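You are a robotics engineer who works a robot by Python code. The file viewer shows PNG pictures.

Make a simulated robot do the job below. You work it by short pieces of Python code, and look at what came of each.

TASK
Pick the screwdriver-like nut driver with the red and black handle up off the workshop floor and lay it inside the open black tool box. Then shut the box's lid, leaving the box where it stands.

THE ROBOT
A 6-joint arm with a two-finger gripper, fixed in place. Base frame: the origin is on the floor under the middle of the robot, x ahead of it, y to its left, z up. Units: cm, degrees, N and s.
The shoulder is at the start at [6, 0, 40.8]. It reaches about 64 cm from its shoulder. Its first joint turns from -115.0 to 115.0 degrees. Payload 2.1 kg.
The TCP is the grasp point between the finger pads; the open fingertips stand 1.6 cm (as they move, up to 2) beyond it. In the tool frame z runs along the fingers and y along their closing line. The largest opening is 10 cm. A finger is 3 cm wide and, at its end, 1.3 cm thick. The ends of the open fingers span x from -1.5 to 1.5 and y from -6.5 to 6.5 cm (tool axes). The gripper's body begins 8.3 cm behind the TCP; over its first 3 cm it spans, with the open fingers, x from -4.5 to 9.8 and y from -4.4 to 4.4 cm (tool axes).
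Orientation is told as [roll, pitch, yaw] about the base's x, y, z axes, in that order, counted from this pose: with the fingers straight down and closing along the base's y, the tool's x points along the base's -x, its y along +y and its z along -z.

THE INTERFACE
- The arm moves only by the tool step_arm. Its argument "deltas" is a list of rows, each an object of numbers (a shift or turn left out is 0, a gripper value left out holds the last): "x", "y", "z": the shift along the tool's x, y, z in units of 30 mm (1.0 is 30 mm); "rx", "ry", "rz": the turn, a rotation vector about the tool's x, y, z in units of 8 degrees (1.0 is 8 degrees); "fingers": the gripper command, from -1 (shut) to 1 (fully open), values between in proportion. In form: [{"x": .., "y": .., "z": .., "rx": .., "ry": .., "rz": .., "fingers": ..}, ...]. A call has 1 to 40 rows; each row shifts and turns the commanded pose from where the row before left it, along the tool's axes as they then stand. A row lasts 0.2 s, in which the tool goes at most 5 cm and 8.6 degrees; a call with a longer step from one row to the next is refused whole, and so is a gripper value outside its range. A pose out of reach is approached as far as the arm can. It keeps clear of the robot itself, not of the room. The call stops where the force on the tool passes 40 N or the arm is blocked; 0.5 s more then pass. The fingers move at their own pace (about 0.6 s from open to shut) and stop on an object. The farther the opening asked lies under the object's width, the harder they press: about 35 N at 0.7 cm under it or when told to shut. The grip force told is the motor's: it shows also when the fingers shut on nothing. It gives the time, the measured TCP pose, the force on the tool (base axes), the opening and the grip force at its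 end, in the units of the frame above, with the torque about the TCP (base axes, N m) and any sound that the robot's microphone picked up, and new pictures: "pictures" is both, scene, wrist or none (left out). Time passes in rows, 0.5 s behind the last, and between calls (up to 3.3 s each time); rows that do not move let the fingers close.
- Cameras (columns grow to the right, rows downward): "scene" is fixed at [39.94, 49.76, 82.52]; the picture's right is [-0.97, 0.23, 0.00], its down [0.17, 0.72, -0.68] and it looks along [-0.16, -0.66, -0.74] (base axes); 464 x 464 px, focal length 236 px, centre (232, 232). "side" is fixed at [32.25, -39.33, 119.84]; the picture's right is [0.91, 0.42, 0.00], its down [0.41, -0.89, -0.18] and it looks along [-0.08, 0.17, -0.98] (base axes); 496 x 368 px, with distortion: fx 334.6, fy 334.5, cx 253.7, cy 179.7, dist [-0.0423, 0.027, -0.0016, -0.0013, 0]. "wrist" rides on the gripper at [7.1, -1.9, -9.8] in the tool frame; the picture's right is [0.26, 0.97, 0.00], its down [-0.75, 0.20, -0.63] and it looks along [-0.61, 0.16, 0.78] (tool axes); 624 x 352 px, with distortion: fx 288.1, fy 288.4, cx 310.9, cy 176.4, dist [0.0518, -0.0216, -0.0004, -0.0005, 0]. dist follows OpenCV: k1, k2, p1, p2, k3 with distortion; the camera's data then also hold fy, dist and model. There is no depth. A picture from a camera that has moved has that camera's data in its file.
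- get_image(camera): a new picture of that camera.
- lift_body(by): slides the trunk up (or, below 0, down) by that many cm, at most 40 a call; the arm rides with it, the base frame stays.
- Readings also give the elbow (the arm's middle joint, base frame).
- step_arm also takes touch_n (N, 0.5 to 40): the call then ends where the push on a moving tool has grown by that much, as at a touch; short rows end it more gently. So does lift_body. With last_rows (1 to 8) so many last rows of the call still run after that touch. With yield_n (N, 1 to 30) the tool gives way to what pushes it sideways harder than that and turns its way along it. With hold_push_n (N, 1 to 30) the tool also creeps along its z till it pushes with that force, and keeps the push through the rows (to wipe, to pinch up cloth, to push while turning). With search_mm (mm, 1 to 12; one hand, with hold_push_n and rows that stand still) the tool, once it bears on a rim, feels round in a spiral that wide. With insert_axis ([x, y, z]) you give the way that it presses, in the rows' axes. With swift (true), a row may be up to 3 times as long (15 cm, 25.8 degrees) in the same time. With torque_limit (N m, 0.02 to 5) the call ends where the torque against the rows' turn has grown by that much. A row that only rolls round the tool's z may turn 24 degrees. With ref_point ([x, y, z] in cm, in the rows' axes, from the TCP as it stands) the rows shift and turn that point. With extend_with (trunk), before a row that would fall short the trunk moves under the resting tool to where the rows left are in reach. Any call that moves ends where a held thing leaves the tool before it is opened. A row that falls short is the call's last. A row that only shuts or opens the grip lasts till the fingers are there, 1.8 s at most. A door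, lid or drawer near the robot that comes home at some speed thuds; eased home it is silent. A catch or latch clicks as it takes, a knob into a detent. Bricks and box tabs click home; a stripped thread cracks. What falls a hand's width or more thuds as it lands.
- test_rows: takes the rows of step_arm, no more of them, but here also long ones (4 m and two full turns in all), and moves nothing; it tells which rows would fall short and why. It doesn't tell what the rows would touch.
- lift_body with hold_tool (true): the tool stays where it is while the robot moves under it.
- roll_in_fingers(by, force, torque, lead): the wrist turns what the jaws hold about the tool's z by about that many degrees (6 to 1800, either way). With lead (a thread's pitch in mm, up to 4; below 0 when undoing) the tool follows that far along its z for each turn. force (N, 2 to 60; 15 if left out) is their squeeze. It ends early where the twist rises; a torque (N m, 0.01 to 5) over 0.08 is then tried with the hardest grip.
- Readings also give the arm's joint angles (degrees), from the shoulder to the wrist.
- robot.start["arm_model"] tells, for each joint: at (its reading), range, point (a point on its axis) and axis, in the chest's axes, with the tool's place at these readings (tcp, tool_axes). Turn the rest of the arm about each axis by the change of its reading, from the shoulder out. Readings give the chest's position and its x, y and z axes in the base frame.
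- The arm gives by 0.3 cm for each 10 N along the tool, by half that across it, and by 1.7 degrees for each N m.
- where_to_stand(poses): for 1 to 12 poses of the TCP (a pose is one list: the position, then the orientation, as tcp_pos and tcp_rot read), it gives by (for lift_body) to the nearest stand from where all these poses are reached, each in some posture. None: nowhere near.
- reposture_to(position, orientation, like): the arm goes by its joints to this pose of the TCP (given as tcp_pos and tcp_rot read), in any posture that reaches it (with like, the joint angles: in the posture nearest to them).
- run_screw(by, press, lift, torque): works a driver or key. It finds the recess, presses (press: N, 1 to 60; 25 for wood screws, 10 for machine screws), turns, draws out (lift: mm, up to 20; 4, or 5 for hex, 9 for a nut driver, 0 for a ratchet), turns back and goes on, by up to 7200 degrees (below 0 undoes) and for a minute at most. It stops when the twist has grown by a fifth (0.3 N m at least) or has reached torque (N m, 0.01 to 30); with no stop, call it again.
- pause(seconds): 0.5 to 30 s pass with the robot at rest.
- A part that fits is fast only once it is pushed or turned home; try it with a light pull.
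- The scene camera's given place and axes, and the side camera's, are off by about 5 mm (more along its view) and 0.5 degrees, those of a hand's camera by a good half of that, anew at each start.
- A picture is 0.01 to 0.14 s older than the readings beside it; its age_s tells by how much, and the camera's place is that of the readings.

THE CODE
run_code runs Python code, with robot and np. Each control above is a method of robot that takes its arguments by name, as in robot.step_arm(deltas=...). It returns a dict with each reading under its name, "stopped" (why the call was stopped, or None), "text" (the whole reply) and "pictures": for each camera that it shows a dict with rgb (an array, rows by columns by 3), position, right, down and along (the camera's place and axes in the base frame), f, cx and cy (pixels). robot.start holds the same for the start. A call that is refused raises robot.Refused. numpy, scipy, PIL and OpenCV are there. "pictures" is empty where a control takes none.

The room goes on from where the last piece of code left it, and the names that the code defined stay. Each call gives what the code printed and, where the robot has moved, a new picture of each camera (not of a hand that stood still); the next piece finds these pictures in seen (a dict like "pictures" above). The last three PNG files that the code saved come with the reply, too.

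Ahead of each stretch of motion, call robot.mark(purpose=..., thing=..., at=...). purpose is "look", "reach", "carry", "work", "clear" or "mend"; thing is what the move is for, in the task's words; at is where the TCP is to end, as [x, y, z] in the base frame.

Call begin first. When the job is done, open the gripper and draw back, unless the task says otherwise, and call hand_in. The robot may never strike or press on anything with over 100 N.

Request:
begin()

```text
The code runs in /workdir/runs/start0.
t: 0.0
tcp_pos: [25.87, -7.32, 48.94]
tcp_rot: [0.0, 0.1, 0.0]
contact_force: [-0.4, 0.5, -0.2]
moment: [-0.02, 0.03, 0.03]
finger_gap: 9.99
grip_force: 0.1
joint angles: [19.9, -1.2, 0.0, 75.8, 0.0, 105.3, -19.9]
elbow: [8.23, -0.85, 62.76]
trunk travel left (down, up): [-4.3, 94.7]
chest position: [0.03, 0.02, 40.85]
chest axes: [[1.0, -0.0002, 0.0], [0.0002, 1.0, -0.0001], [0.0, 0.0001, 1.0]]
at 0 s; pictures: scene, wrist, side
```

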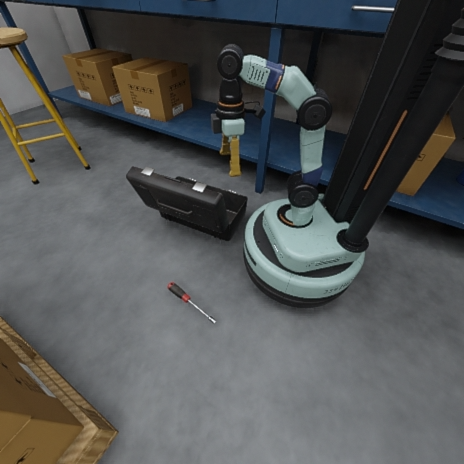

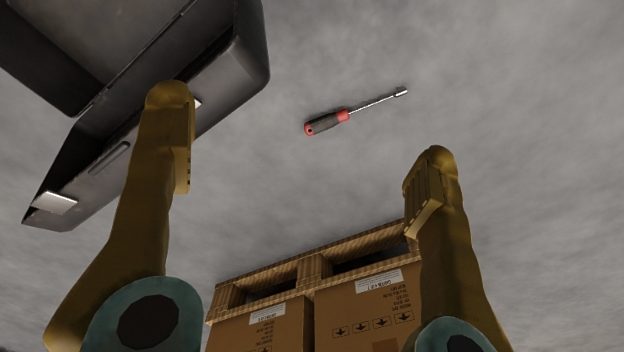

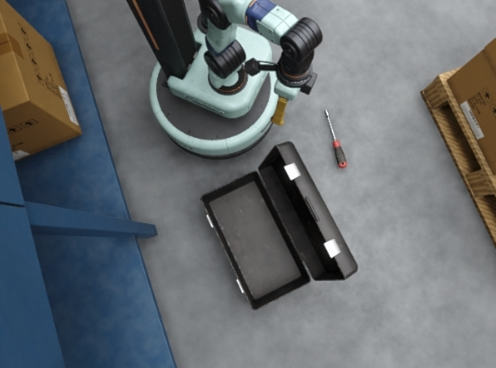

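```python
import cv2, json
from PIL import Image
S=robot.start
print(S.keys())
print(S['arm_model'])
for k,p in S['pictures'].items():
    print(k,{a:b for a,b in p.items() if a!='rgb'})
def up(p,box,s,name):
    im=Image.fromarray(p['rgb'] if isinstance(p,dict) else p).crop(box)
    im=im.resize((im.width*s,im.height*s),Image.BICUBIC)
    im.save(name)
P0=S['pictures']
up(P0['side'],(180,90,380,320),5,'a.png')
up(P0['scene'],(110,140,270,340),6,'b.png')
up(P0['wrist'],(0,0,624,352),2,'c.png')
```

```text
dict_keys(['stopped', 'text', 't', 'tcp_pos', 'tcp_rot', 'contact_force', 'moment', 'finger_gap', 'grip_force', 'joint angles', 'elbow', 'trunk travel left (down, up)', 'chest position', 'chest axes', 'pictures', 'arm_model'])
{'at': [19.89, -1.18, 0.0, 75.83, 0.0, 105.35, -19.88], 'range': [[-112.0, 112.0], [-18.0, 155.0], [0.0, 0.0], [2.0, 147.0], [-164.0, 164.0], [-115.0, 115.0], [-172.0, 172.0]], 'point': [[6.0, 0.0, -10.0], [6.0, 0.0, 0.0], [5.87, 0.04, 6.55], [8.4, -0.88, 21.9], [13.5, -2.72, 26.5], [25.93, -7.22, 30.13], [25.93, -7.22, 23.13]], 'axis': [[0.0, 0.0001, -1.0], [0.3402, 0.9403, 0.0001], [0.0, 0.0, 0.0], [0.3402, 0.9403, 0.0001], [0.9068, -0.3281, 0.2647], [0.3402, 0.9403, 0.0001], [0.0, 0.0001, -1.0]], 'slides': [False, False, False, False, False, False, False], 'tcp': [25.93, -7.22, 8.13], 'tool_axes': [[-1.0, 0.0003, 0.0], [0.0003, 1.0, 0.0001], [0.0, 0.0001, -1.0]]}
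scene {'position': array([39.94, 49.76, 82.52]), 'right': array([-0.9724,  0.2333,  0.    ]), 'down': array([ 0.1717,  0.7155, -0.6772]), 'along': array([-0.158 , -0.6585, -0.7358]), 'f': 235.7, 'cx': 232.0, 'cy': 232.0, 'age_s': 0.058}
wrist {'position': array([18.85, -9.09, 58.82]), 'right': array([-2.568e-01,  9.665e-01, -2.000e-04]), 'down': array([0.7512, 0.1997, 0.6291]), 'along': array([ 0.608 ,  0.1615, -0.7774]), 'f': 288.1, 'cx': 310.9, 'cy': 176.4, 'fy': 288.4, 'dist': array([ 0.0518, -0.0216, -0.0004, -0.0005,  0.    ]), 'model': 'radial', 'age_s': 0.04}
side {'position': array([ 32.25, -39.33, 119.84]), 'right': array([0.9093, 0.4161, 0.    ]), 'down': array([ 0.409 , -0.8938, -0.1839]), 'along': array([-0.0765,  0.1673, -0.9829]), 'f': 334.6, 'cx': 253.7, 'cy': 179.7, 'fy': 334.5, 'dist': array([-0.0423,  0.027 , -0.0016, -0.0013,  0.    ]), 'model': 'radial', 'age_s': 0.089}
at 0 s; pictures: a.png, b.png, c.png
```

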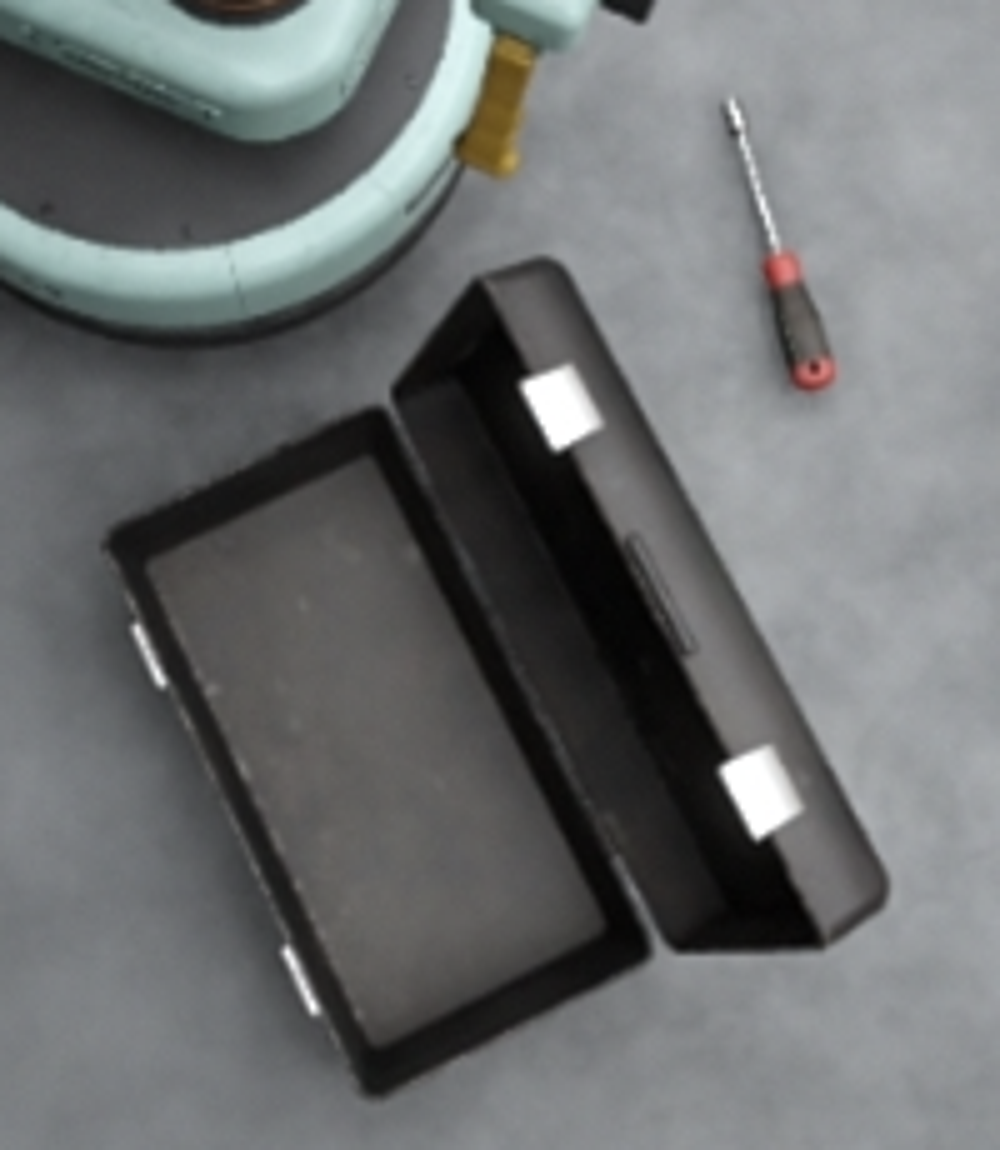

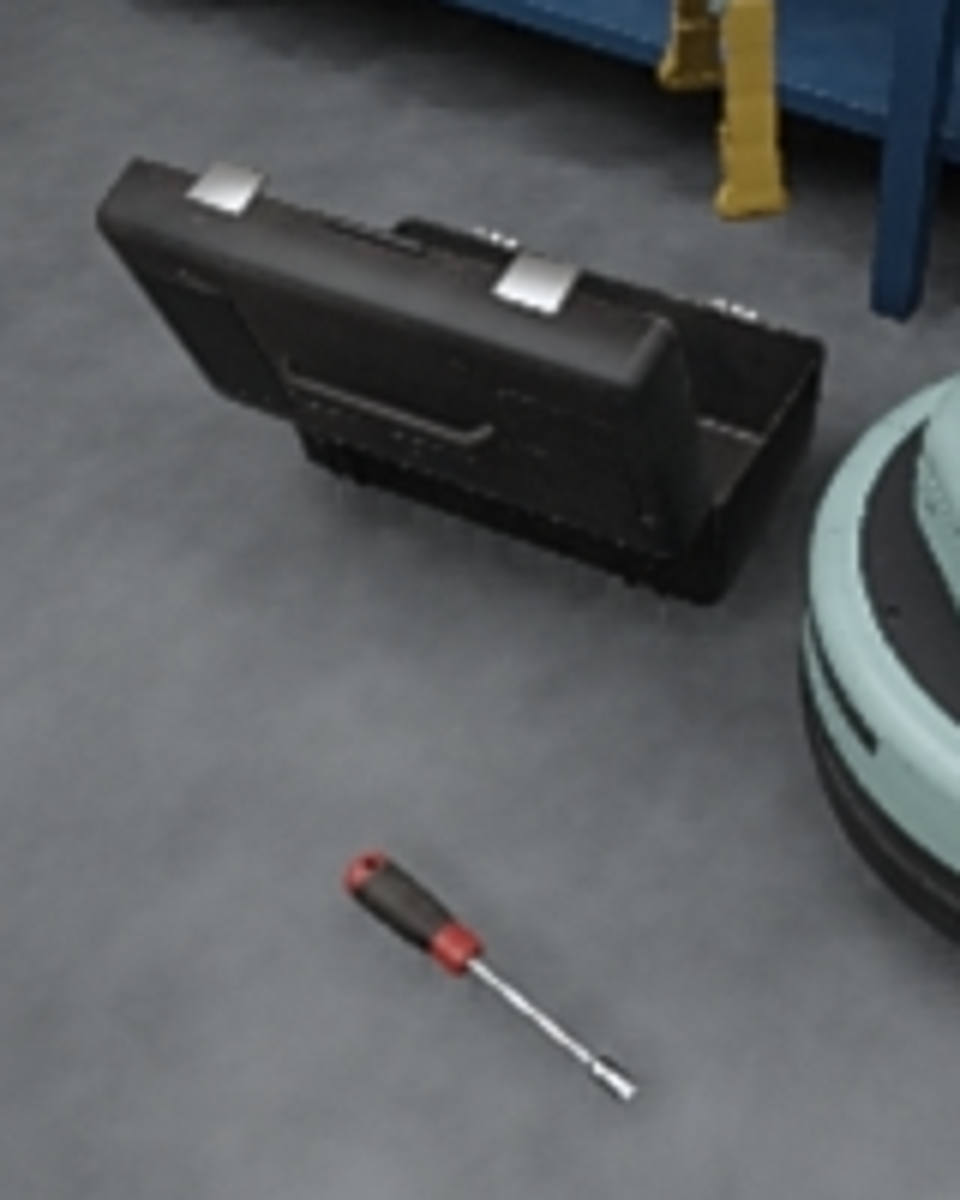

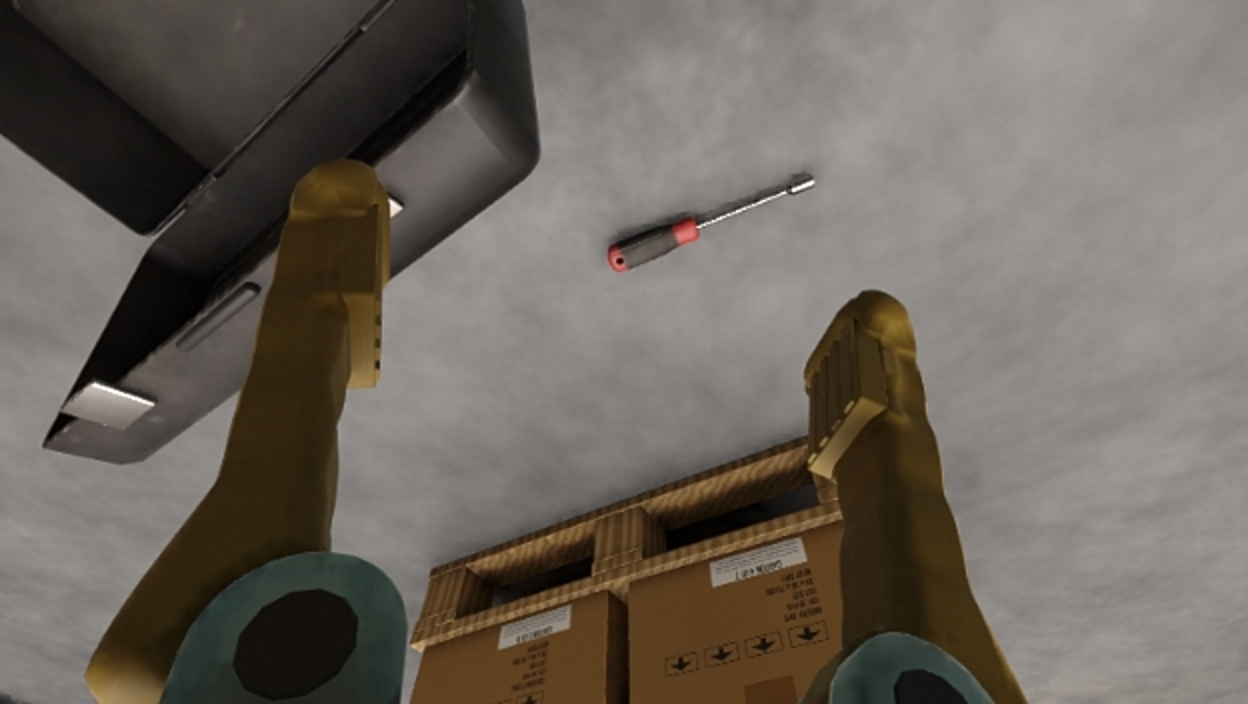

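```python
from scipy.spatial.transform import Rotation as Rot, Slerp
def Kd(p):
    K=np.array([[p['f'],0,p['cx']],[0,p.get('fy',p['f']),p['cy']],[0,0,1.]])
    d=np.array(p.get('dist',np.zeros(5)),float)
    return K,d
def Rc(p): return np.array([p['right'],p['down'],p['along']],float)
def ray(p,uv):
    K,d=Kd(p)
    n=cv2.undistortPoints(np.array([[uv]],float),K,d)[0,0]
    v=Rc(p).T@np.array([n[0],n[1],1.]); return np.array(p['position'],float),v/np.linalg.norm(v)
def onz(p,uv,z):
    o,v=ray(p,uv); return o+v*(z-o[2])/v[2]
def proj(p,X):
    K,d=Kd(p); X=np.atleast_2d(np.array(X,float))
    Y=(X-np.array(p['position']))@Rc(p).T
    return cv2.projectPoints(Y,np.zeros(3),np.zeros(3),K,d)[0][:,0]
def tri(*obs):
    A=np.zeros((3,3));b=np.zeros(3);rs=[]
    for p,uv in obs:
        o,v=ray(p,uv);M=np.eye(3)-np.outer(v,v);A+=M;b+=M@o;rs.append((o,M))
    X=np.linalg.solve(A,b)
    return X.round(2),[round(float(np.linalg.norm(M@(X-o))),2) for o,M in rs]
sd=lambda x,y:(P0['side'],(180+x/5-.5,90+y/5-.5))
sc=lambda x,y:(P0['scene'],(110+x/6-.5,140+y/6-.5))
wr=lambda x,y:(P0['wrist'],(x/2-.5,y/2-.5))
print('hole',tri(sd(815,368),sc(371,862),wr(620,261)))
print('butt',tri(sd(818,388),sc(353,865),wr(609,261)))
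print('neck',tri(sd(778,254),sc(472,962),wr(697,226)))
print('tip',tri(sd(729,99),sc(632,1094),wr(814,181)))
print('lid far rim corner',tri(sd(826,946),sc(135,158),wr(44,445)))
print('lid near rim corner',tri(sd(481,278),sc(660,318),wr(470,78)))
print('latch far',tri(sd(760,792),sc(228,188),wr(108,405)))
print('latch near',tri(sd(563,407),sc(538,283)))
print('box front near corner',tri(sd(103,541),sc(825,345)))
print('box front far corner',tri(sd(372,1098),sc(402,220)))
print('catch near',tri(sd(148,655),sc(735,308)))
print('catch far',tri(sd(300,980),sc(497,238)))
print('box back far corner',tri(sd(652,958),wr(145,236)))
print('box back far floor corner',tri(sd(607,928),wr(210,170)))
for nm,a in dict(f1=sd(148,567),f2=sd(370,457),f3=sd(607,928),f4=sd(378,1045)).items(): print(nm,onz(*a,0.5))
print('box bottom', onz(*sc(715,603),0), onz(*sc(308,458),0))
```

```text
hole (array([50.5 , -0.87,  2.76]), [0.83, 1.14, 0.47])
butt (array([51.64, -1.79,  1.39]), [1.02, 1.35, 0.56])
neck (array([45.1 ,  6.51,  1.01]), [0.93, 1.18, 0.5])
tip (array([37.2 , 16.61,  0.48]), [0.9, 0.95, 0.28])
lid far rim corner (array([ 57.9 , -38.44,  31.98]), [0.73, 1.08, 0.58])
lid near rim corner (array([ 27.6 , -13.65,  32.31]), [0.79, 1.48, 0.79])
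latch far (array([ 51.82, -32.73,  32.57]), [0.83, 1.11, 0.55])
latch near (array([ 34.58, -18.16,  32.84]), [0.8, 0.8])
box front near corner (array([ 11.53, -33.79,  11.83]), [1.05, 1.05])
box front far corner (array([ 42.21, -57.82,  12.28]), [1.42, 1.42])
catch near (array([ 17.52, -39.19,  12.47]), [1.06, 1.06])
catch far (array([ 34.89, -53.29,  12.33]), [1.1, 1.1])
box back far corner (array([ 53.14, -42.97,  12.39]), [0.02, 0.02])
box back far floor corner (array([ 51.5 , -42.85,   1.72]), [0.16, 0.16])
f1 [ 11.94938913 -33.36957054   0.5       ]
f2 [ 23.07997682 -19.44993051   0.5       ]
f3 [ 51.83007976 -42.79398034   0.5       ]
f4 [ 40.6393749  -56.45252524   0.5       ]
box bottom [ 24.88640567 -19.57145522   0.        ] [ 54.76295018 -43.37408465   0.        ]
at 0 s; pictures: none, as the robot has not moved
```

```python
R0=np.diag([-1.,1,-1])
def rpy2R(r): return Rot.from_euler('xyz',r,degrees=True).as_matrix()@R0
def R2rpy(R): return Rot.from_matrix(R@R0.T).as_euler('xyz',degrees=True)
def unit(v): v=np.array(v,float); return v/np.linalg.norm(v)
def pose(r): return np.array(r['tcp_pos'],float),rpy2R(r['tcp_rot'])
def rows_from(p0,Ra,poses,fing=None):
    rows=[];p,R=np.array(p0,float),Ra
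    for i,(q,Q) in enumerate(poses):
        d=R.T@(np.array(q)-p)/3; w=Rot.from_matrix(R.T@Q).as_rotvec(degrees=True)/8
        r=dict(x=d[0],y=d[1],z=d[2],rx=w[0],ry=w[1],rz=w[2])
        if fing is not None: r['fingers']=fing[i]
        rows.append({k:round(float(v),5) for k,v in r.items()}); p,R=np.array(q),Q
    return rows
for nm,a,z in [('butt',wr(609,261),1.5),('neck',wr(697,226),1.2),('tip',wr(814,181),0.6)]: print(nm,onz(*a,z).round(2))
for nm,a,z in [('butt',sd(818,388),1.5),('neck',sd(778,254),1.2),('tip',sd(729,99),0.6)]: print(nm,onz(*a,z).round(2))
for nm,a,z in [('butt',sc(353,865),1.5),('neck',sc(472,962),1.2),('tip',sc(632,1094),0.6)]: print(nm,onz(*a,z).round(2))
for lean in (0,10,15,20,25,30):
    g=[47.3,3.7,2.0,0,-lean,-52]; pl=[33.2,-38,2.8,0,-lean,-39]
    print(lean,rpy2R(g[3:])[:,2].round(2),robot.where_to_stand(poses=[g])['text'],'|',robot.where_to_stand(poses=[pl])['text'])
im=P0['scene']['rgb'].astype(float)/255
up((np.clip(im*2.2,0,1)**0.8*255).astype(np.uint8),(120,155,255,250),8,'a.png')
im=P0['side']['rgb'].astype(float)/255
up((np.clip(im*1.5,0,1)**0.6*255).astype(np.uint8),(190,130,370,320),6,'b.png')
```

```text
butt [51.05 -2.15  1.5 ]
neck [44.58  6.09  1.2 ]
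tip [37.   16.28  0.6 ]
butt [50.68 -1.43  1.5 ]
neck [44.25  6.88  1.2 ]
tip [36.36 16.92  0.6 ]
butt [52.98 -1.98  1.5 ]
neck [46.25  6.42  1.2 ]
tip [38.15 16.56  0.6 ]
0 [ 0.  0. -1.] by: None | by: None
10 [ 0.11 -0.14 -0.98] by: None | by: None
15 [ 0.16 -0.2  -0.97] by: None | by: None
20 [ 0.21 -0.27 -0.94] by: None | by: None
25 [ 0.26 -0.33 -0.91] by: None | by: None
30 [ 0.31 -0.39 -0.87] by: None | by: None
at 0 s; pictures: scene, wrist, side, a.png, b.png
```

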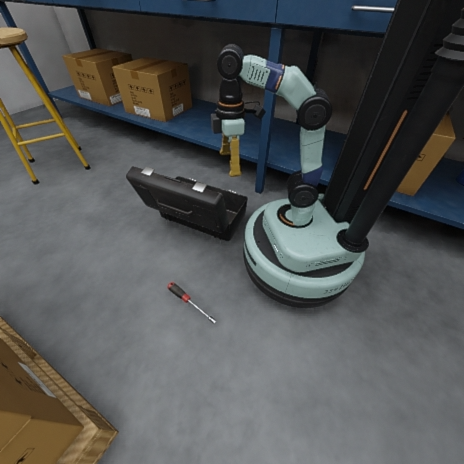

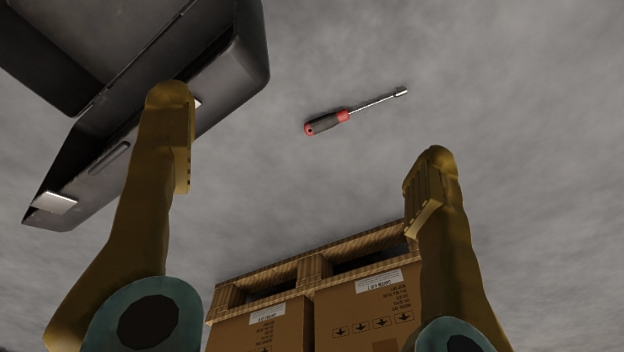

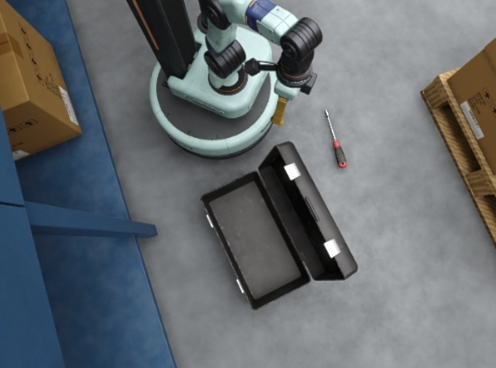

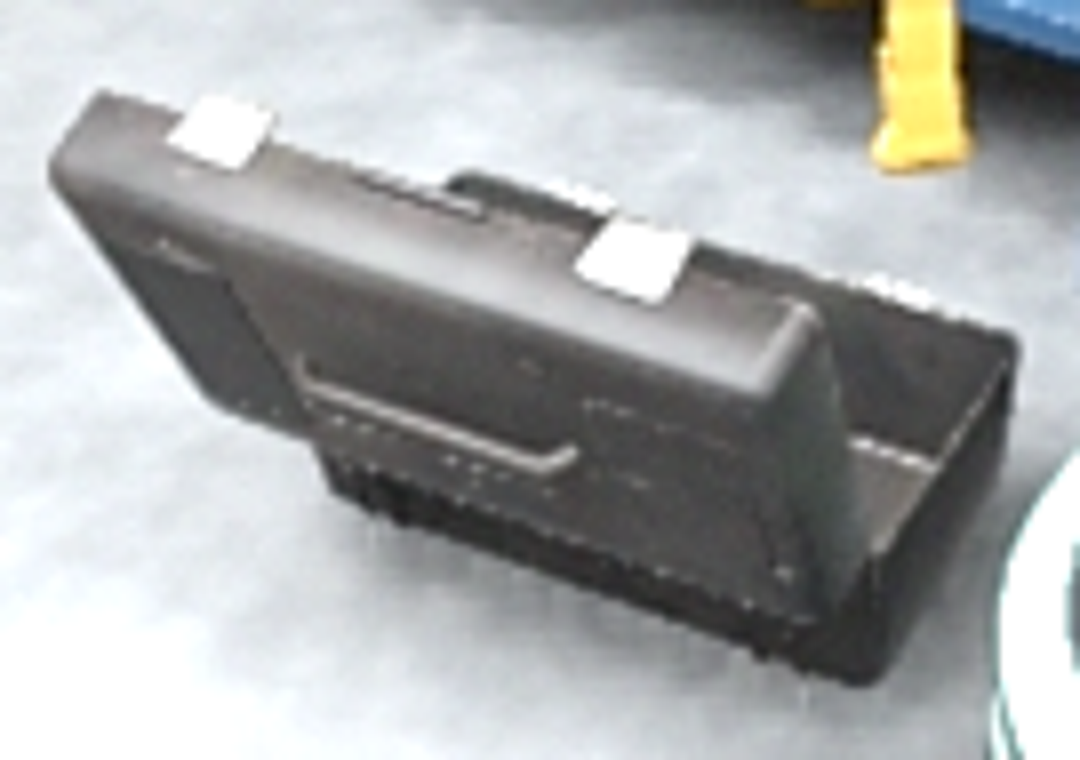

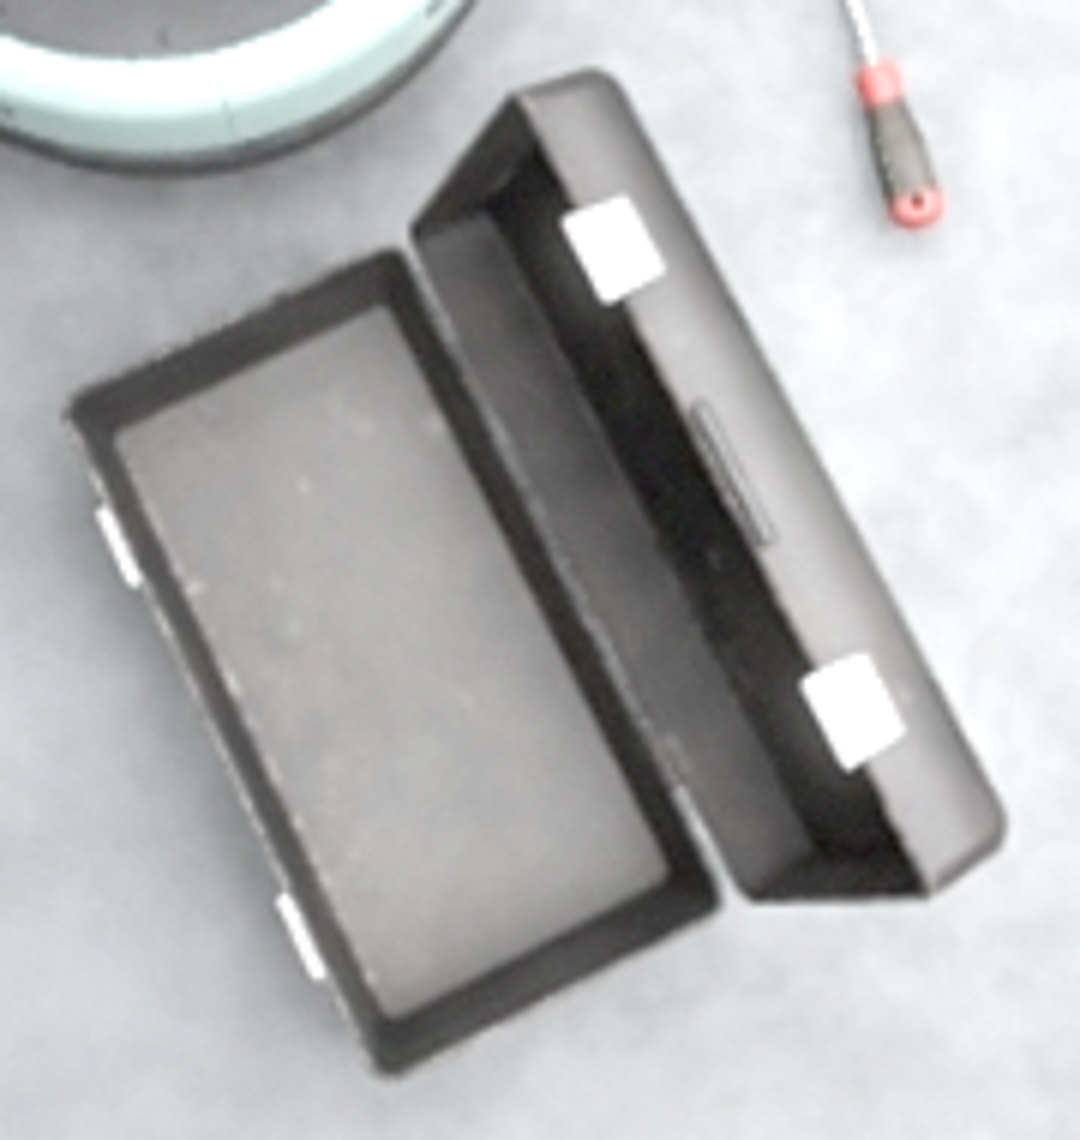

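```python
from scipy.optimize import least_squares
AM=S['arm_model']
def fk(q,zc=40.85,full=False):
    T=np.eye(4);pts=[]
    for i in range(7):
        a=np.array(AM['axis'][i]);pt=np.array(AM['point'][i])
        pts.append(T[:3,:3]@pt+T[:3,3]+[0,0,zc])
        if np.linalg.norm(a)<.5: continue
        R=Rot.from_rotvec(unit(a)*np.radians(q[i]-AM['at'][i])).as_matrix()
        M=np.eye(4);M[:3,:3]=R;M[:3,3]=pt-R@pt;T=T@M
    p=T[:3,:3]@np.array(AM['tcp'])+T[:3,3]+[0,0,zc];R=T[:3,:3]@np.array(AM['tool_axes']).T
    return (p,R,pts) if full else (p,R)
idx=[0,1,3,4,5,6]
def ik(p,R,q0,zc=40.85):
    lo=np.array([AM['range'][i][0] for i in idx]);hi=np.array([AM['range'][i][1] for i in idx])
    def f(x):
        q=np.zeros(7);q[idx]=x;a,B=fk(q,zc)
        return np.r_[a-p,20*Rot.from_matrix(B@R.T).as_rotvec()]
    s=least_squares(f,np.clip(np.array(q0,float)[idx],lo+.1,hi-.1),bounds=(lo,hi))
    q=np.zeros(7);q[idx]=s.x;return q.round(1),round(float(np.linalg.norm(s.fun)),2)
p0,Ra=pose(S)
for lean in (0,15,25,35,45):
  for g in ([47.3,3.7,2.0,0,-lean,-52],[33.2,-38,2.8,0,-lean,-39]):
    R=rpy2R(g[3:])
    print(g,ik(np.array(g[:3]),R,[0,80,0,60,0,40,0]),ik(np.array(g[:3]),R,[0,80,0,60,0,40,0],36.6))
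    print('   ',robot.test_rows(deltas=rows_from(p0,Ra,[(g[:3],R)]))['text'])
```

```text
[47.3, 3.7, 2.0, 0, 0, -52] (array([ -5.1, 105. ,   0. ,  16.3,  -0. ,  55.4,  57.1]), 1.65) (array([-5.1, 99.3,  0. , 16.3, -0. , 63.1, 57.1]), 0.63)
    would fall short: row 1 (row 1: the arm is stretched; short by 3.3 cm and 3.0 degrees; no clear posture reaches the last pose from here; it does with the tool turned by [18.0, -24.0, 0.0] degrees about the base axes; with extend_with the robot looks for a place from which the rows are in reach)
[33.2, -38, 2.8, 0, 0, -39] (array([ 54.4, 103. ,   0. ,  16.3,  -0. ,  50.9, -15.4]), 4.95) (array([ 54.4,  97.6,   0. ,  16.3,  -0. ,  58. , -15.4]), 4.0)
    would fall short: row 1 (row 1: the arm is stretched; short by 9.8 cm and 7.0 degrees; no clear posture reaches the last pose from here; with extend_with the robot looks for a place from which the rows are in reach)
[47.3, 3.7, 2.0, 0, -15, -52] (array([-12.2, 106.7,   0. ,  16.3, -17.3,  51.6,  74.4]), 0.05) (array([-12.2,  86.5,   0. ,  47. , -20.5,  41.7,  79. ]), 0.0)
    every row is in reach
[33.2, -38, 2.8, 0, -15, -39] (array([ 56.4, 105.2,   0. ,  16.3,   6.4,  41.3, -21.5]), 1.61) (array([ 56.5,  99.3,   0. ,  16.3,   5.8,  49.1, -20.7]), 0.52)
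    would fall short: row 1 (row 1: the arm is stretched; short by 2.9 cm and 2.0 degrees; no clear posture reaches the last pose from here; it does with the tool turned by [-19.0, -23.0, 0.0] degrees about the base axes; with extend_with the robot looks for a place from which the rows are in reach)
[47.3, 3.7, 2.0, 0, -25, -52] (array([-17.2,  99.4,   0. ,  36.5, -37.1,  41. ,  97. ]), 0.0) (array([-17.2,  85.1,   0. ,  55. , -40.3,  37.7, 101.2]), 0.0)
    every row is in reach
[33.2, -38, 2.8, 0, -25, -39] (array([  58.1,   99.5,    0. ,   33.3, -160.5,  -24.6,  144.7]), 0.0) (array([  58.1,   84.8,    0. ,   52.7, -156.4,  -20.3,  140.3]), 0.0)
    every row is in reach
[47.3, 3.7, 2.0, 0, -35, -52] (array([-22.1, 102.4,   0. ,  36.6, -52.7,  43.9, 114.3]), 0.0) (array([-22.1,  87.4,   0. ,  56.7, -57.4,  40.9, 120.6]), 0.0)
    every row is in reach
[33.2, -38, 2.8, 0, -35, -39] (array([ 59.9,  93.8,   0. ,  54.6, -82.7, -11.9,  65.1]), 0.0) (array([ 59.9,  81.7,   0. ,  68.3, -75.2, -12.2,  57.4]), 0.0)
    every row is in reach
[47.3, 3.7, 2.0, 0, -45, -52] (array([-26.7, 115.4,   0. ,  16.3, -57.9,  54.9, 116.7]), 0.03) (array([-26.7,  92.9,   0. ,  52.8, -67.7,  48.5, 132.4]), 0.0)
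    every row is in reach
[33.2, -38, 2.8, 0, -45, -39] (array([ 61.8,  95.4,   0. ,  61.9, -39.8, -25.4,  20.4]), 0.0) (array([ 61.8,  83.4,   0. ,  75.9, -37.4, -26.8,  17.7]), 0.0)
    every row is in reach
at 0 s; pictures: scene, wrist, side
```

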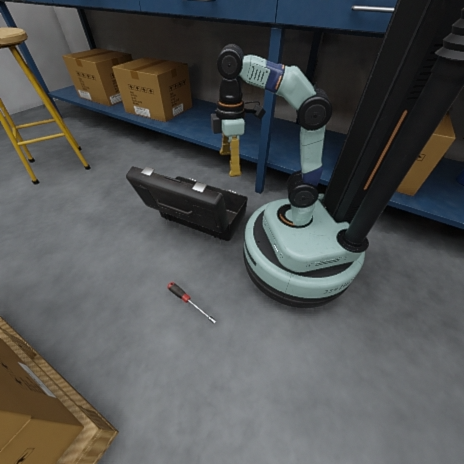

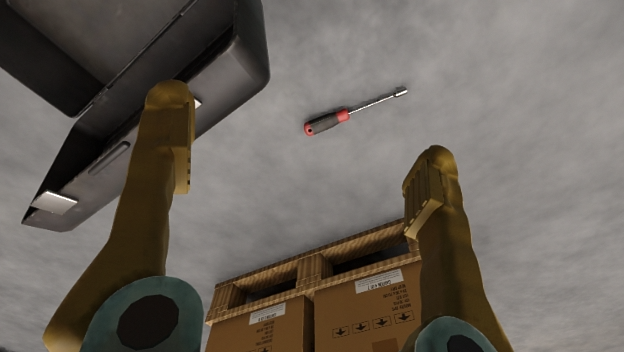

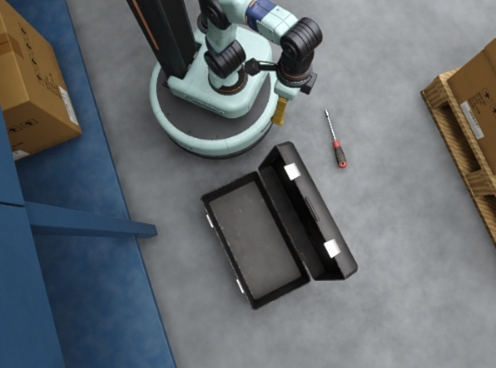

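```python
from math import comb
def bez(ctrl,s):
    n=len(ctrl)-1
    return sum(comb(n,i)*s**i*(1-s)**(n-i)*np.array(c,float) for i,c in enumerate(ctrl))
def ease(n): 
    t=np.arange(1,n+1)/n; return 0.5-0.5*np.cos(np.pi*t)
def path(p0,Ra,ctrl,Rb,n):
    sl=Slerp([0,1],Rot.from_matrix([Ra,Rb]))
    return [(bez([p0]+list(ctrl),s),sl(min(s,1)).as_matrix()) for s in ease(n)]
def stat(rows):
    return max(3*np.linalg.norm([r['x'],r['y'],r['z']]) for r in rows),max(8*np.linalg.norm([r['rx'],r['ry'],r['rz']]) for r in rows)
LEAN=24
G=np.array([47.0,3.1,2.6]);RG=rpy2R([0,-LEAN,-52.5])
pre=G-8*RG[:,2]
ps=path(p0,Ra,[[36,4,42],pre-12*RG[:,2],pre],RG,20)
rows=rows_from(p0,Ra,ps,fing=[1.0]*3+[0.25]*17)
print(stat(rows)); t=robot.test_rows(deltas=rows)['text'];print(t)
if 'every row' in t:
    robot.mark(purpose='reach',thing='nut driver',at=G.tolist())
    r=robot.step_arm(deltas=rows);print(r['text'],pre)
```

```text
(np.float64(4.000403254848191), np.float64(4.49029787092126))
every row is in reach
t: 4.3
tcp_pos: [45.2, 5.91, 10.01]
tcp_rot: [0.2, -23.9, -52.5]
contact_force: [-0.3, 0.3, -0.5]
moment: [0.0, 0.0, -0.03]
finger_gap: 6.29
grip_force: 0.0
joint angles: [-20.8, 72.6, 0.0, 71.2, -41.2, 36.0, 107.1]
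elbow: [26.07, 7.47, 44.23]
joints allow a turn about the tool's z of: [60.0, -280.0]
trunk travel left (down, up): [-4.3, 94.7]
chest position: [0.03, 0.03, 40.85]
chest axes: [[1.0, 0.0, -0.0001], [0.0, 1.0, -0.0002], [0.0001, 0.0002, 1.0]] [45.01915536  5.681487    9.90836366]
at 4 s; pictures: scene, wrist, side
```

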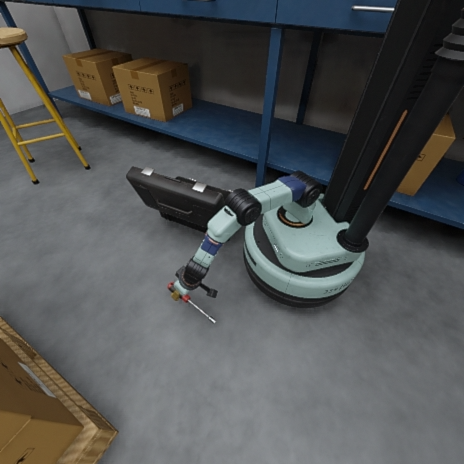

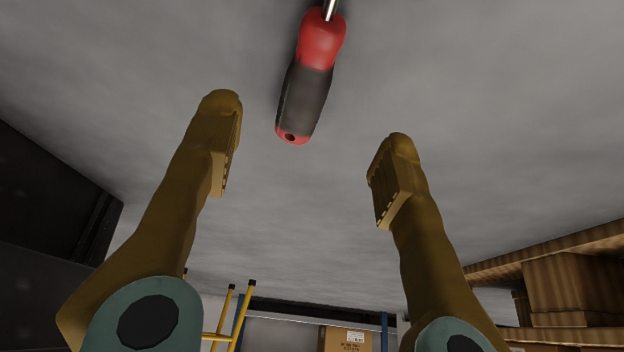

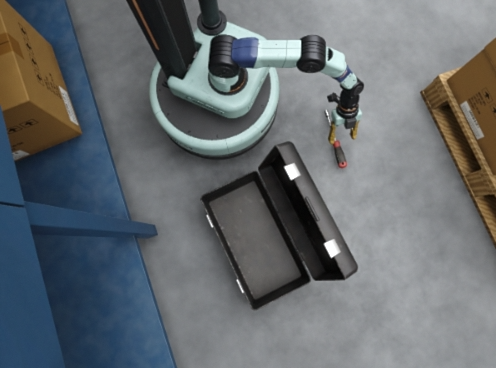

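```python
P1=dict(seen);r1=r
w=P1['wrist'];print({a:b for a,b in w.items() if a!='rgb'})
up(w,(240,0,400,160),6,'a.png')
def bright(p,g=2.0,ga=.7): return (np.clip(p['rgb']/255*g,0,1)**ga*255).astype(np.uint8)
up(bright(w,3),(0,100,200,352),4,'b.png')
print('hole',tri((w,(290,137)),wr(620,261),sd(815,368)))
for z in (1.3,1.5,1.7):
    print(z,[onz(w,uv,z).round(2) for uv in [(328,18),(293,132),(284,85),(327,96),(301,25),(346,33)]])
```

```text
{'position': array([37.44, 12.91, 16.1 ]), 'right': array([ 0.6231,  0.7757, -0.1001]), 'down': array([ 0.4178, -0.2219,  0.881 ]), 'along': array([ 0.6612, -0.5908, -0.4624]), 'f': 288.1, 'cx': 310.9, 'cy': 176.4, 'fy': 288.4, 'dist': array([ 0.0518, -0.0216, -0.0004, -0.0005,  0.    ]), 'model': 'radial', 'age_s': 0.036}
hole (array([49.76, -0.92,  3.3 ]), [0.16, 0.29, 0.21])
1.3 [array([44.82,  6.26,  1.3 ]), array([51.41, -2.22,  1.3 ]), array([46.99,  0.9 ,  1.3 ]), array([49.49,  2.82,  1.3 ]), array([44.29,  4.79,  1.3 ]), array([46.1 ,  6.57,  1.3 ])]
1.5 [array([44.72,  6.35,  1.5 ]), array([51.22, -2.02,  1.5 ]), array([46.87,  1.06,  1.5 ]), array([49.32,  2.95,  1.5 ]), array([44.2,  4.9,  1.5]), array([45.99,  6.66,  1.5 ])]
1.7 [array([44.62,  6.44,  1.7 ]), array([51.03, -1.81,  1.7 ]), array([46.74,  1.23,  1.7 ]), array([49.16,  3.09,  1.7 ]), array([44.1 ,  5.01,  1.7 ]), array([45.87,  6.75,  1.7 ])]
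at 4 s; pictures: a.png, b.png
```

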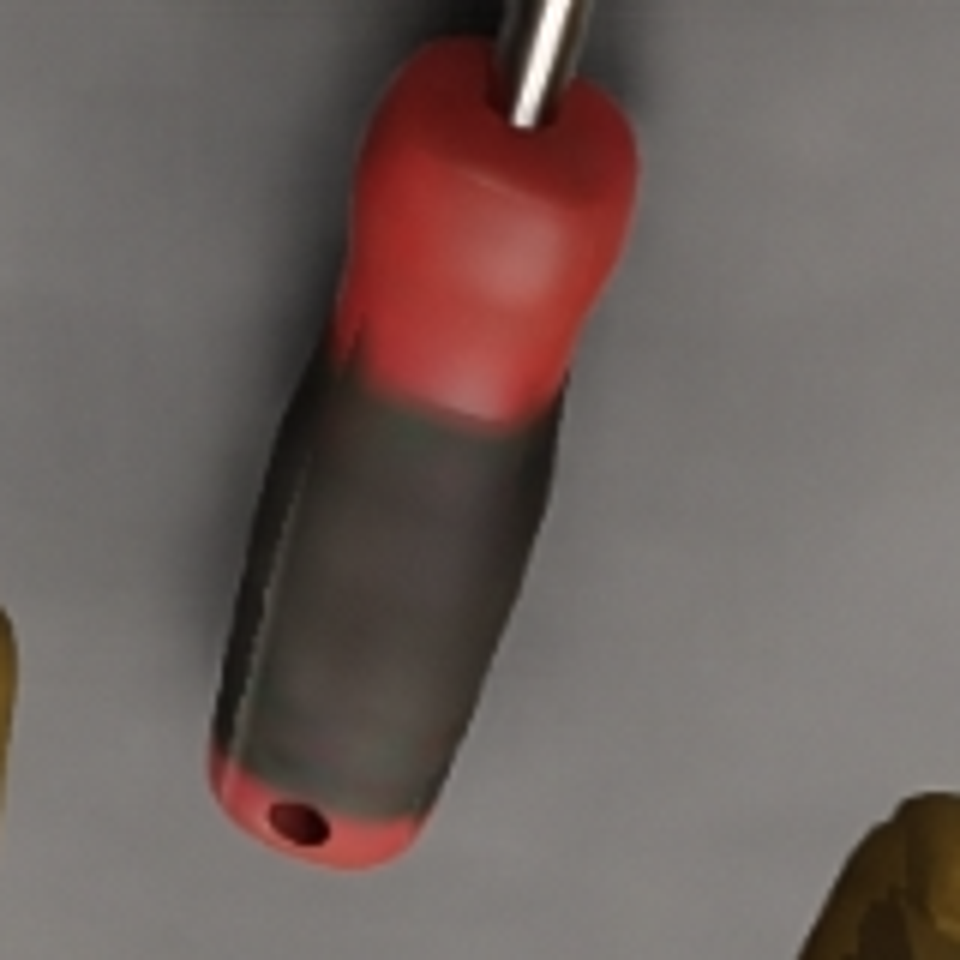

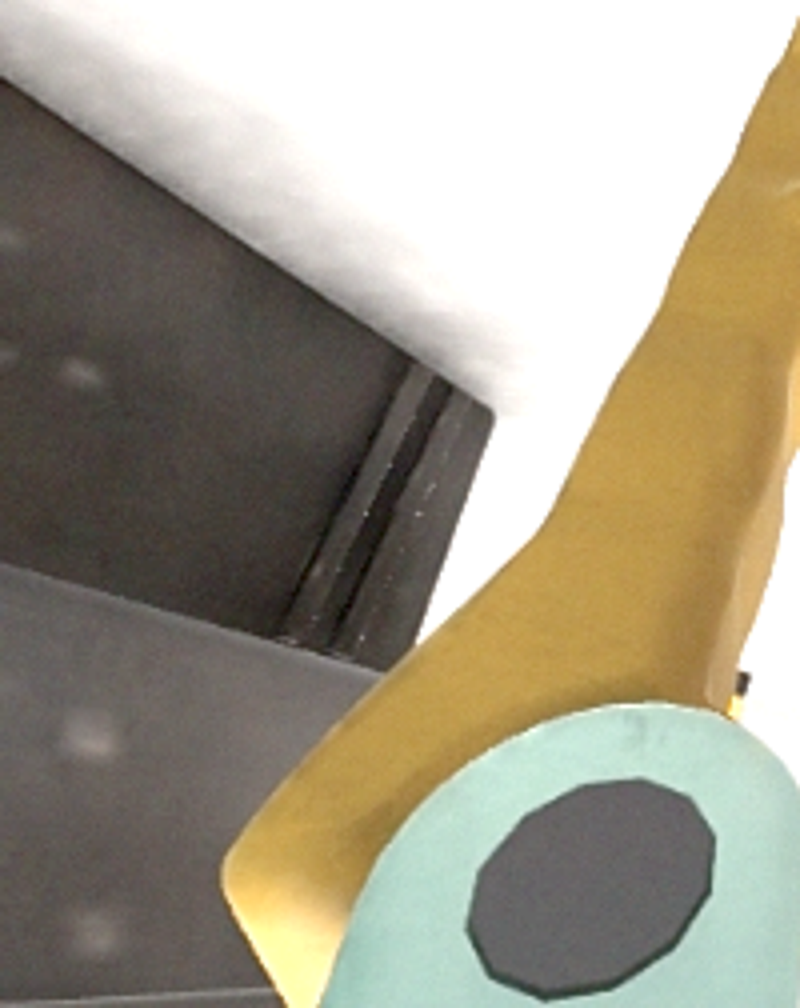

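```python
G=np.array([47.35,2.95,2.55]);RG=rpy2R([0,-LEAN,-52.2])
p,R=pose(r)
rows=rows_from(p,R,path(p,R,[G],RG,8))
robot.mark(purpose='reach',thing='nut driver',at=G.tolist())
r=robot.step_arm(deltas=rows+[{},{'fingers':-1}]);print(r['text'])
```

```text
t: 7.2
tcp_pos: [47.41, 2.96, 2.57]
tcp_rot: [-0.4, -24.1, -52.3]
contact_force: [0.4, 0.5, 0.2]
mean force: [-0.39, -0.13, 0.7]
moment: [0.01, 0.01, -0.04]
finger_gap: 3.3
grip_force: 34.6
joint angles: [-15.7, 97.0, 0.0, 39.4, -36.2, 40.4, 95.4]
elbow: [26.45, 5.56, 35.32]
joints allow a turn about the tool's z of: [70.0, -270.0]
trunk travel left (down, up): [-4.3, 94.7]
chest position: [0.03, 0.02, 40.85]
chest axes: [[1.0, 0.0, 0.0], [0.0, 1.0, -0.0002], [0.0, 0.0002, 1.0]]
at 7 s; pictures: scene, wrist, side
```

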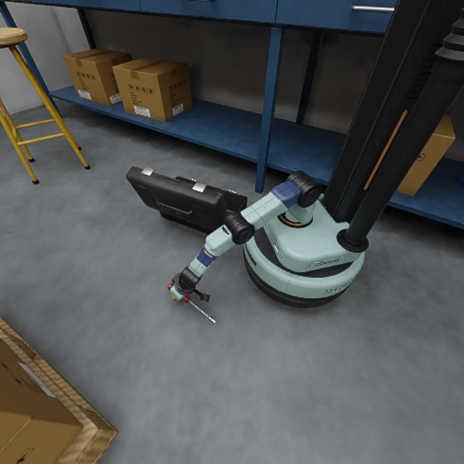

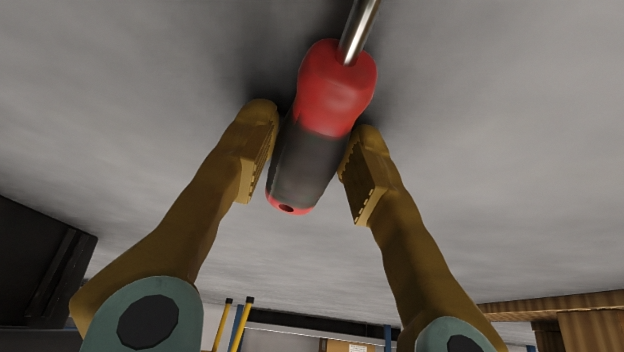

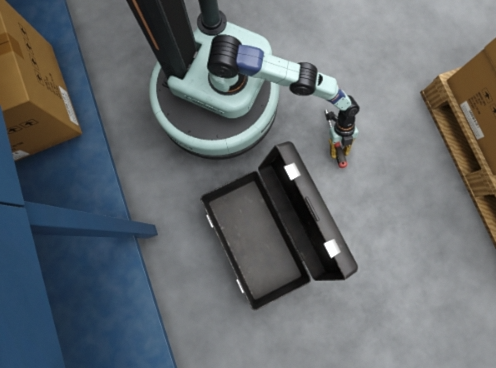

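```python
P2=dict(seen);r2=r
U=unit([0.777,-0.629,0]);N=np.array([-U[1],U[0],0]);Z=np.array([0,0,1.])
def abz(X): X=np.array(X);return np.array([X@U,X@N,X[2]]).round(2)
def W(a,b,z): return a*U+b*N+z*Z
for nm,a in dict(f1=sd(148,567),f2=sd(370,457),f3=sd(607,928),f4=sd(378,1045)).items(): print(nm,abz(onz(*a,0.6)))
for nm,a in dict(r1=sd(103,541),r2=sd(385,402),r3=sd(654,960),r4=sd(370,1102),l1=sd(390,388),l2=sd(670,950)).items(): print(nm,abz(onz(*a,12)))
print('wrist back bottom edge',[abz(onz(P1['wrist'],uv,0)) for uv in [(0,119),(100,187.5),(123,203)]],[abz(onz(P2['wrist'],uv,0)) for uv in [(0,195),(97,237)]])
sc8=lambda x,y:(P0['scene'],(120+x/8-.5,155+y/8-.5))
for z in (18,19,20,21,22): print(z,abz(onz(*sc8(303,382),z)),abz(onz(*sc8(547,465),z)))
from PIL import ImageDraw
w=P2['wrist'];p,R=pose(r2)
camT=R.T@(np.array(w['position'])-p);camR=Rc(w)@R
def wcam(p,R):
    c=dict(w);M=camR@R.T;c.update(position=p+R@camT,right=M[0],down=M[1],along=M[2]);return c
im=Image.fromarray(w['rgb']).resize((1248,704));d=ImageDraw.Draw(im)
for c in ([45,2,18],[44,1,22],[44,0,26],[43,-2,30],[42,-4,34]):
    uv=proj(wcam(np.array(c,float),rpy2R([0,-24,-50])),[W(41,12,20),W(56,12,20)])*2
    d.line([tuple(uv[0]),tuple(uv[1])],fill='lime',width=2);d.text(tuple(uv[0]),str(c),fill='white')
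im.save('a.png')
```

```text
f1 [ 30.3  -18.41   0.6 ]
f2 [30.19 -0.6   0.6 ]
f3 [67.2  -0.66  0.6 ]
f4 [ 67.09 -18.3    0.6 ]
r1 [ 29.33 -19.54  12.  ]
r2 [29.21  1.   12.  ]
r3 [68.58  0.15 12.  ]
r4 [ 68.25 -19.48  12.  ]
l1 [28.51  1.72 12.  ]
l2 [68.49  1.33 12.  ]
wrist back bottom edge [array([45.41, -0.  ,  0.  ]), array([61.79, -0.31,  0.  ]), array([68.01, -0.39,  0.  ])] [array([51.92,  0.37,  0.  ]), array([67.22,  0.15,  0.  ])]
18 [60.97  8.37 18.  ] [45.89  8.29 18.  ]
19 [60.03  9.23 19.  ] [45.17  9.15 19.  ]
20 [59.08 10.09 20.  ] [44.46 10.01 20.  ]
21 [58.13 10.95 21.  ] [43.74 10.87 21.  ]
22 [57.18 11.81 22.  ] [43.03 11.73 22.  ]
at 7 s; pictures: a.png
```

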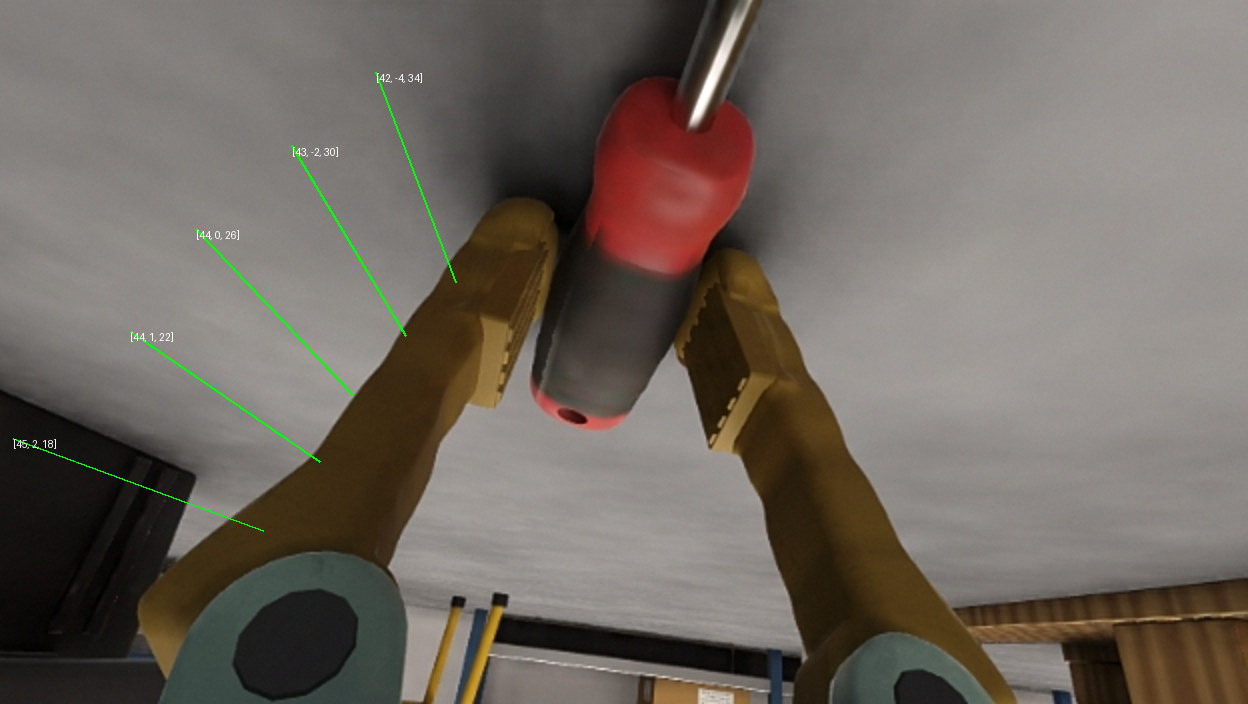

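```python
p,R=pose(r)
PL=W(49.5,-9.3,3.2)
robot.mark(purpose='carry',thing='nut driver',at=PL.round(1).tolist())
rows=rows_from(p,R,path(p,R,[p+[0,0,10],[44.5,0,25]],rpy2R([0,-24,-52]),12))
print(stat(rows))
r=robot.step_arm(deltas=rows,pictures='wrist');print(r['text'])
up(bright(r['pictures']['wrist'],2.5),(0,20,300,330),4,'a.png')
```

```text
(np.float64(3.0052268150840127), np.float64(0.0774291314687179))
t: 10.0
tcp_pos: [44.46, -0.16, 24.74]
tcp_rot: [0.3, -24.1, -52.1]
contact_force: [-1.0, 0.5, -1.8]
moment: [-0.07, -0.05, -0.01]
finger_gap: 3.3
grip_force: 34.9
joint angles: [-11.9, 39.8, 0.0, 90.9, -32.5, 42.8, 86.8]
elbow: [21.94, 3.42, 55.8]
joints allow a turn about the tool's z of: [80.0, -260.0]
trunk travel left (down, up): [-4.3, 94.7]
chest position: [0.04, 0.03, 40.85]
chest axes: [[1.0, 0.0, -0.0002], [0.0, 1.0, -0.0002], [0.0002, 0.0002, 1.0]]
at 10 s; pictures: scene, wrist, side, a.png
```

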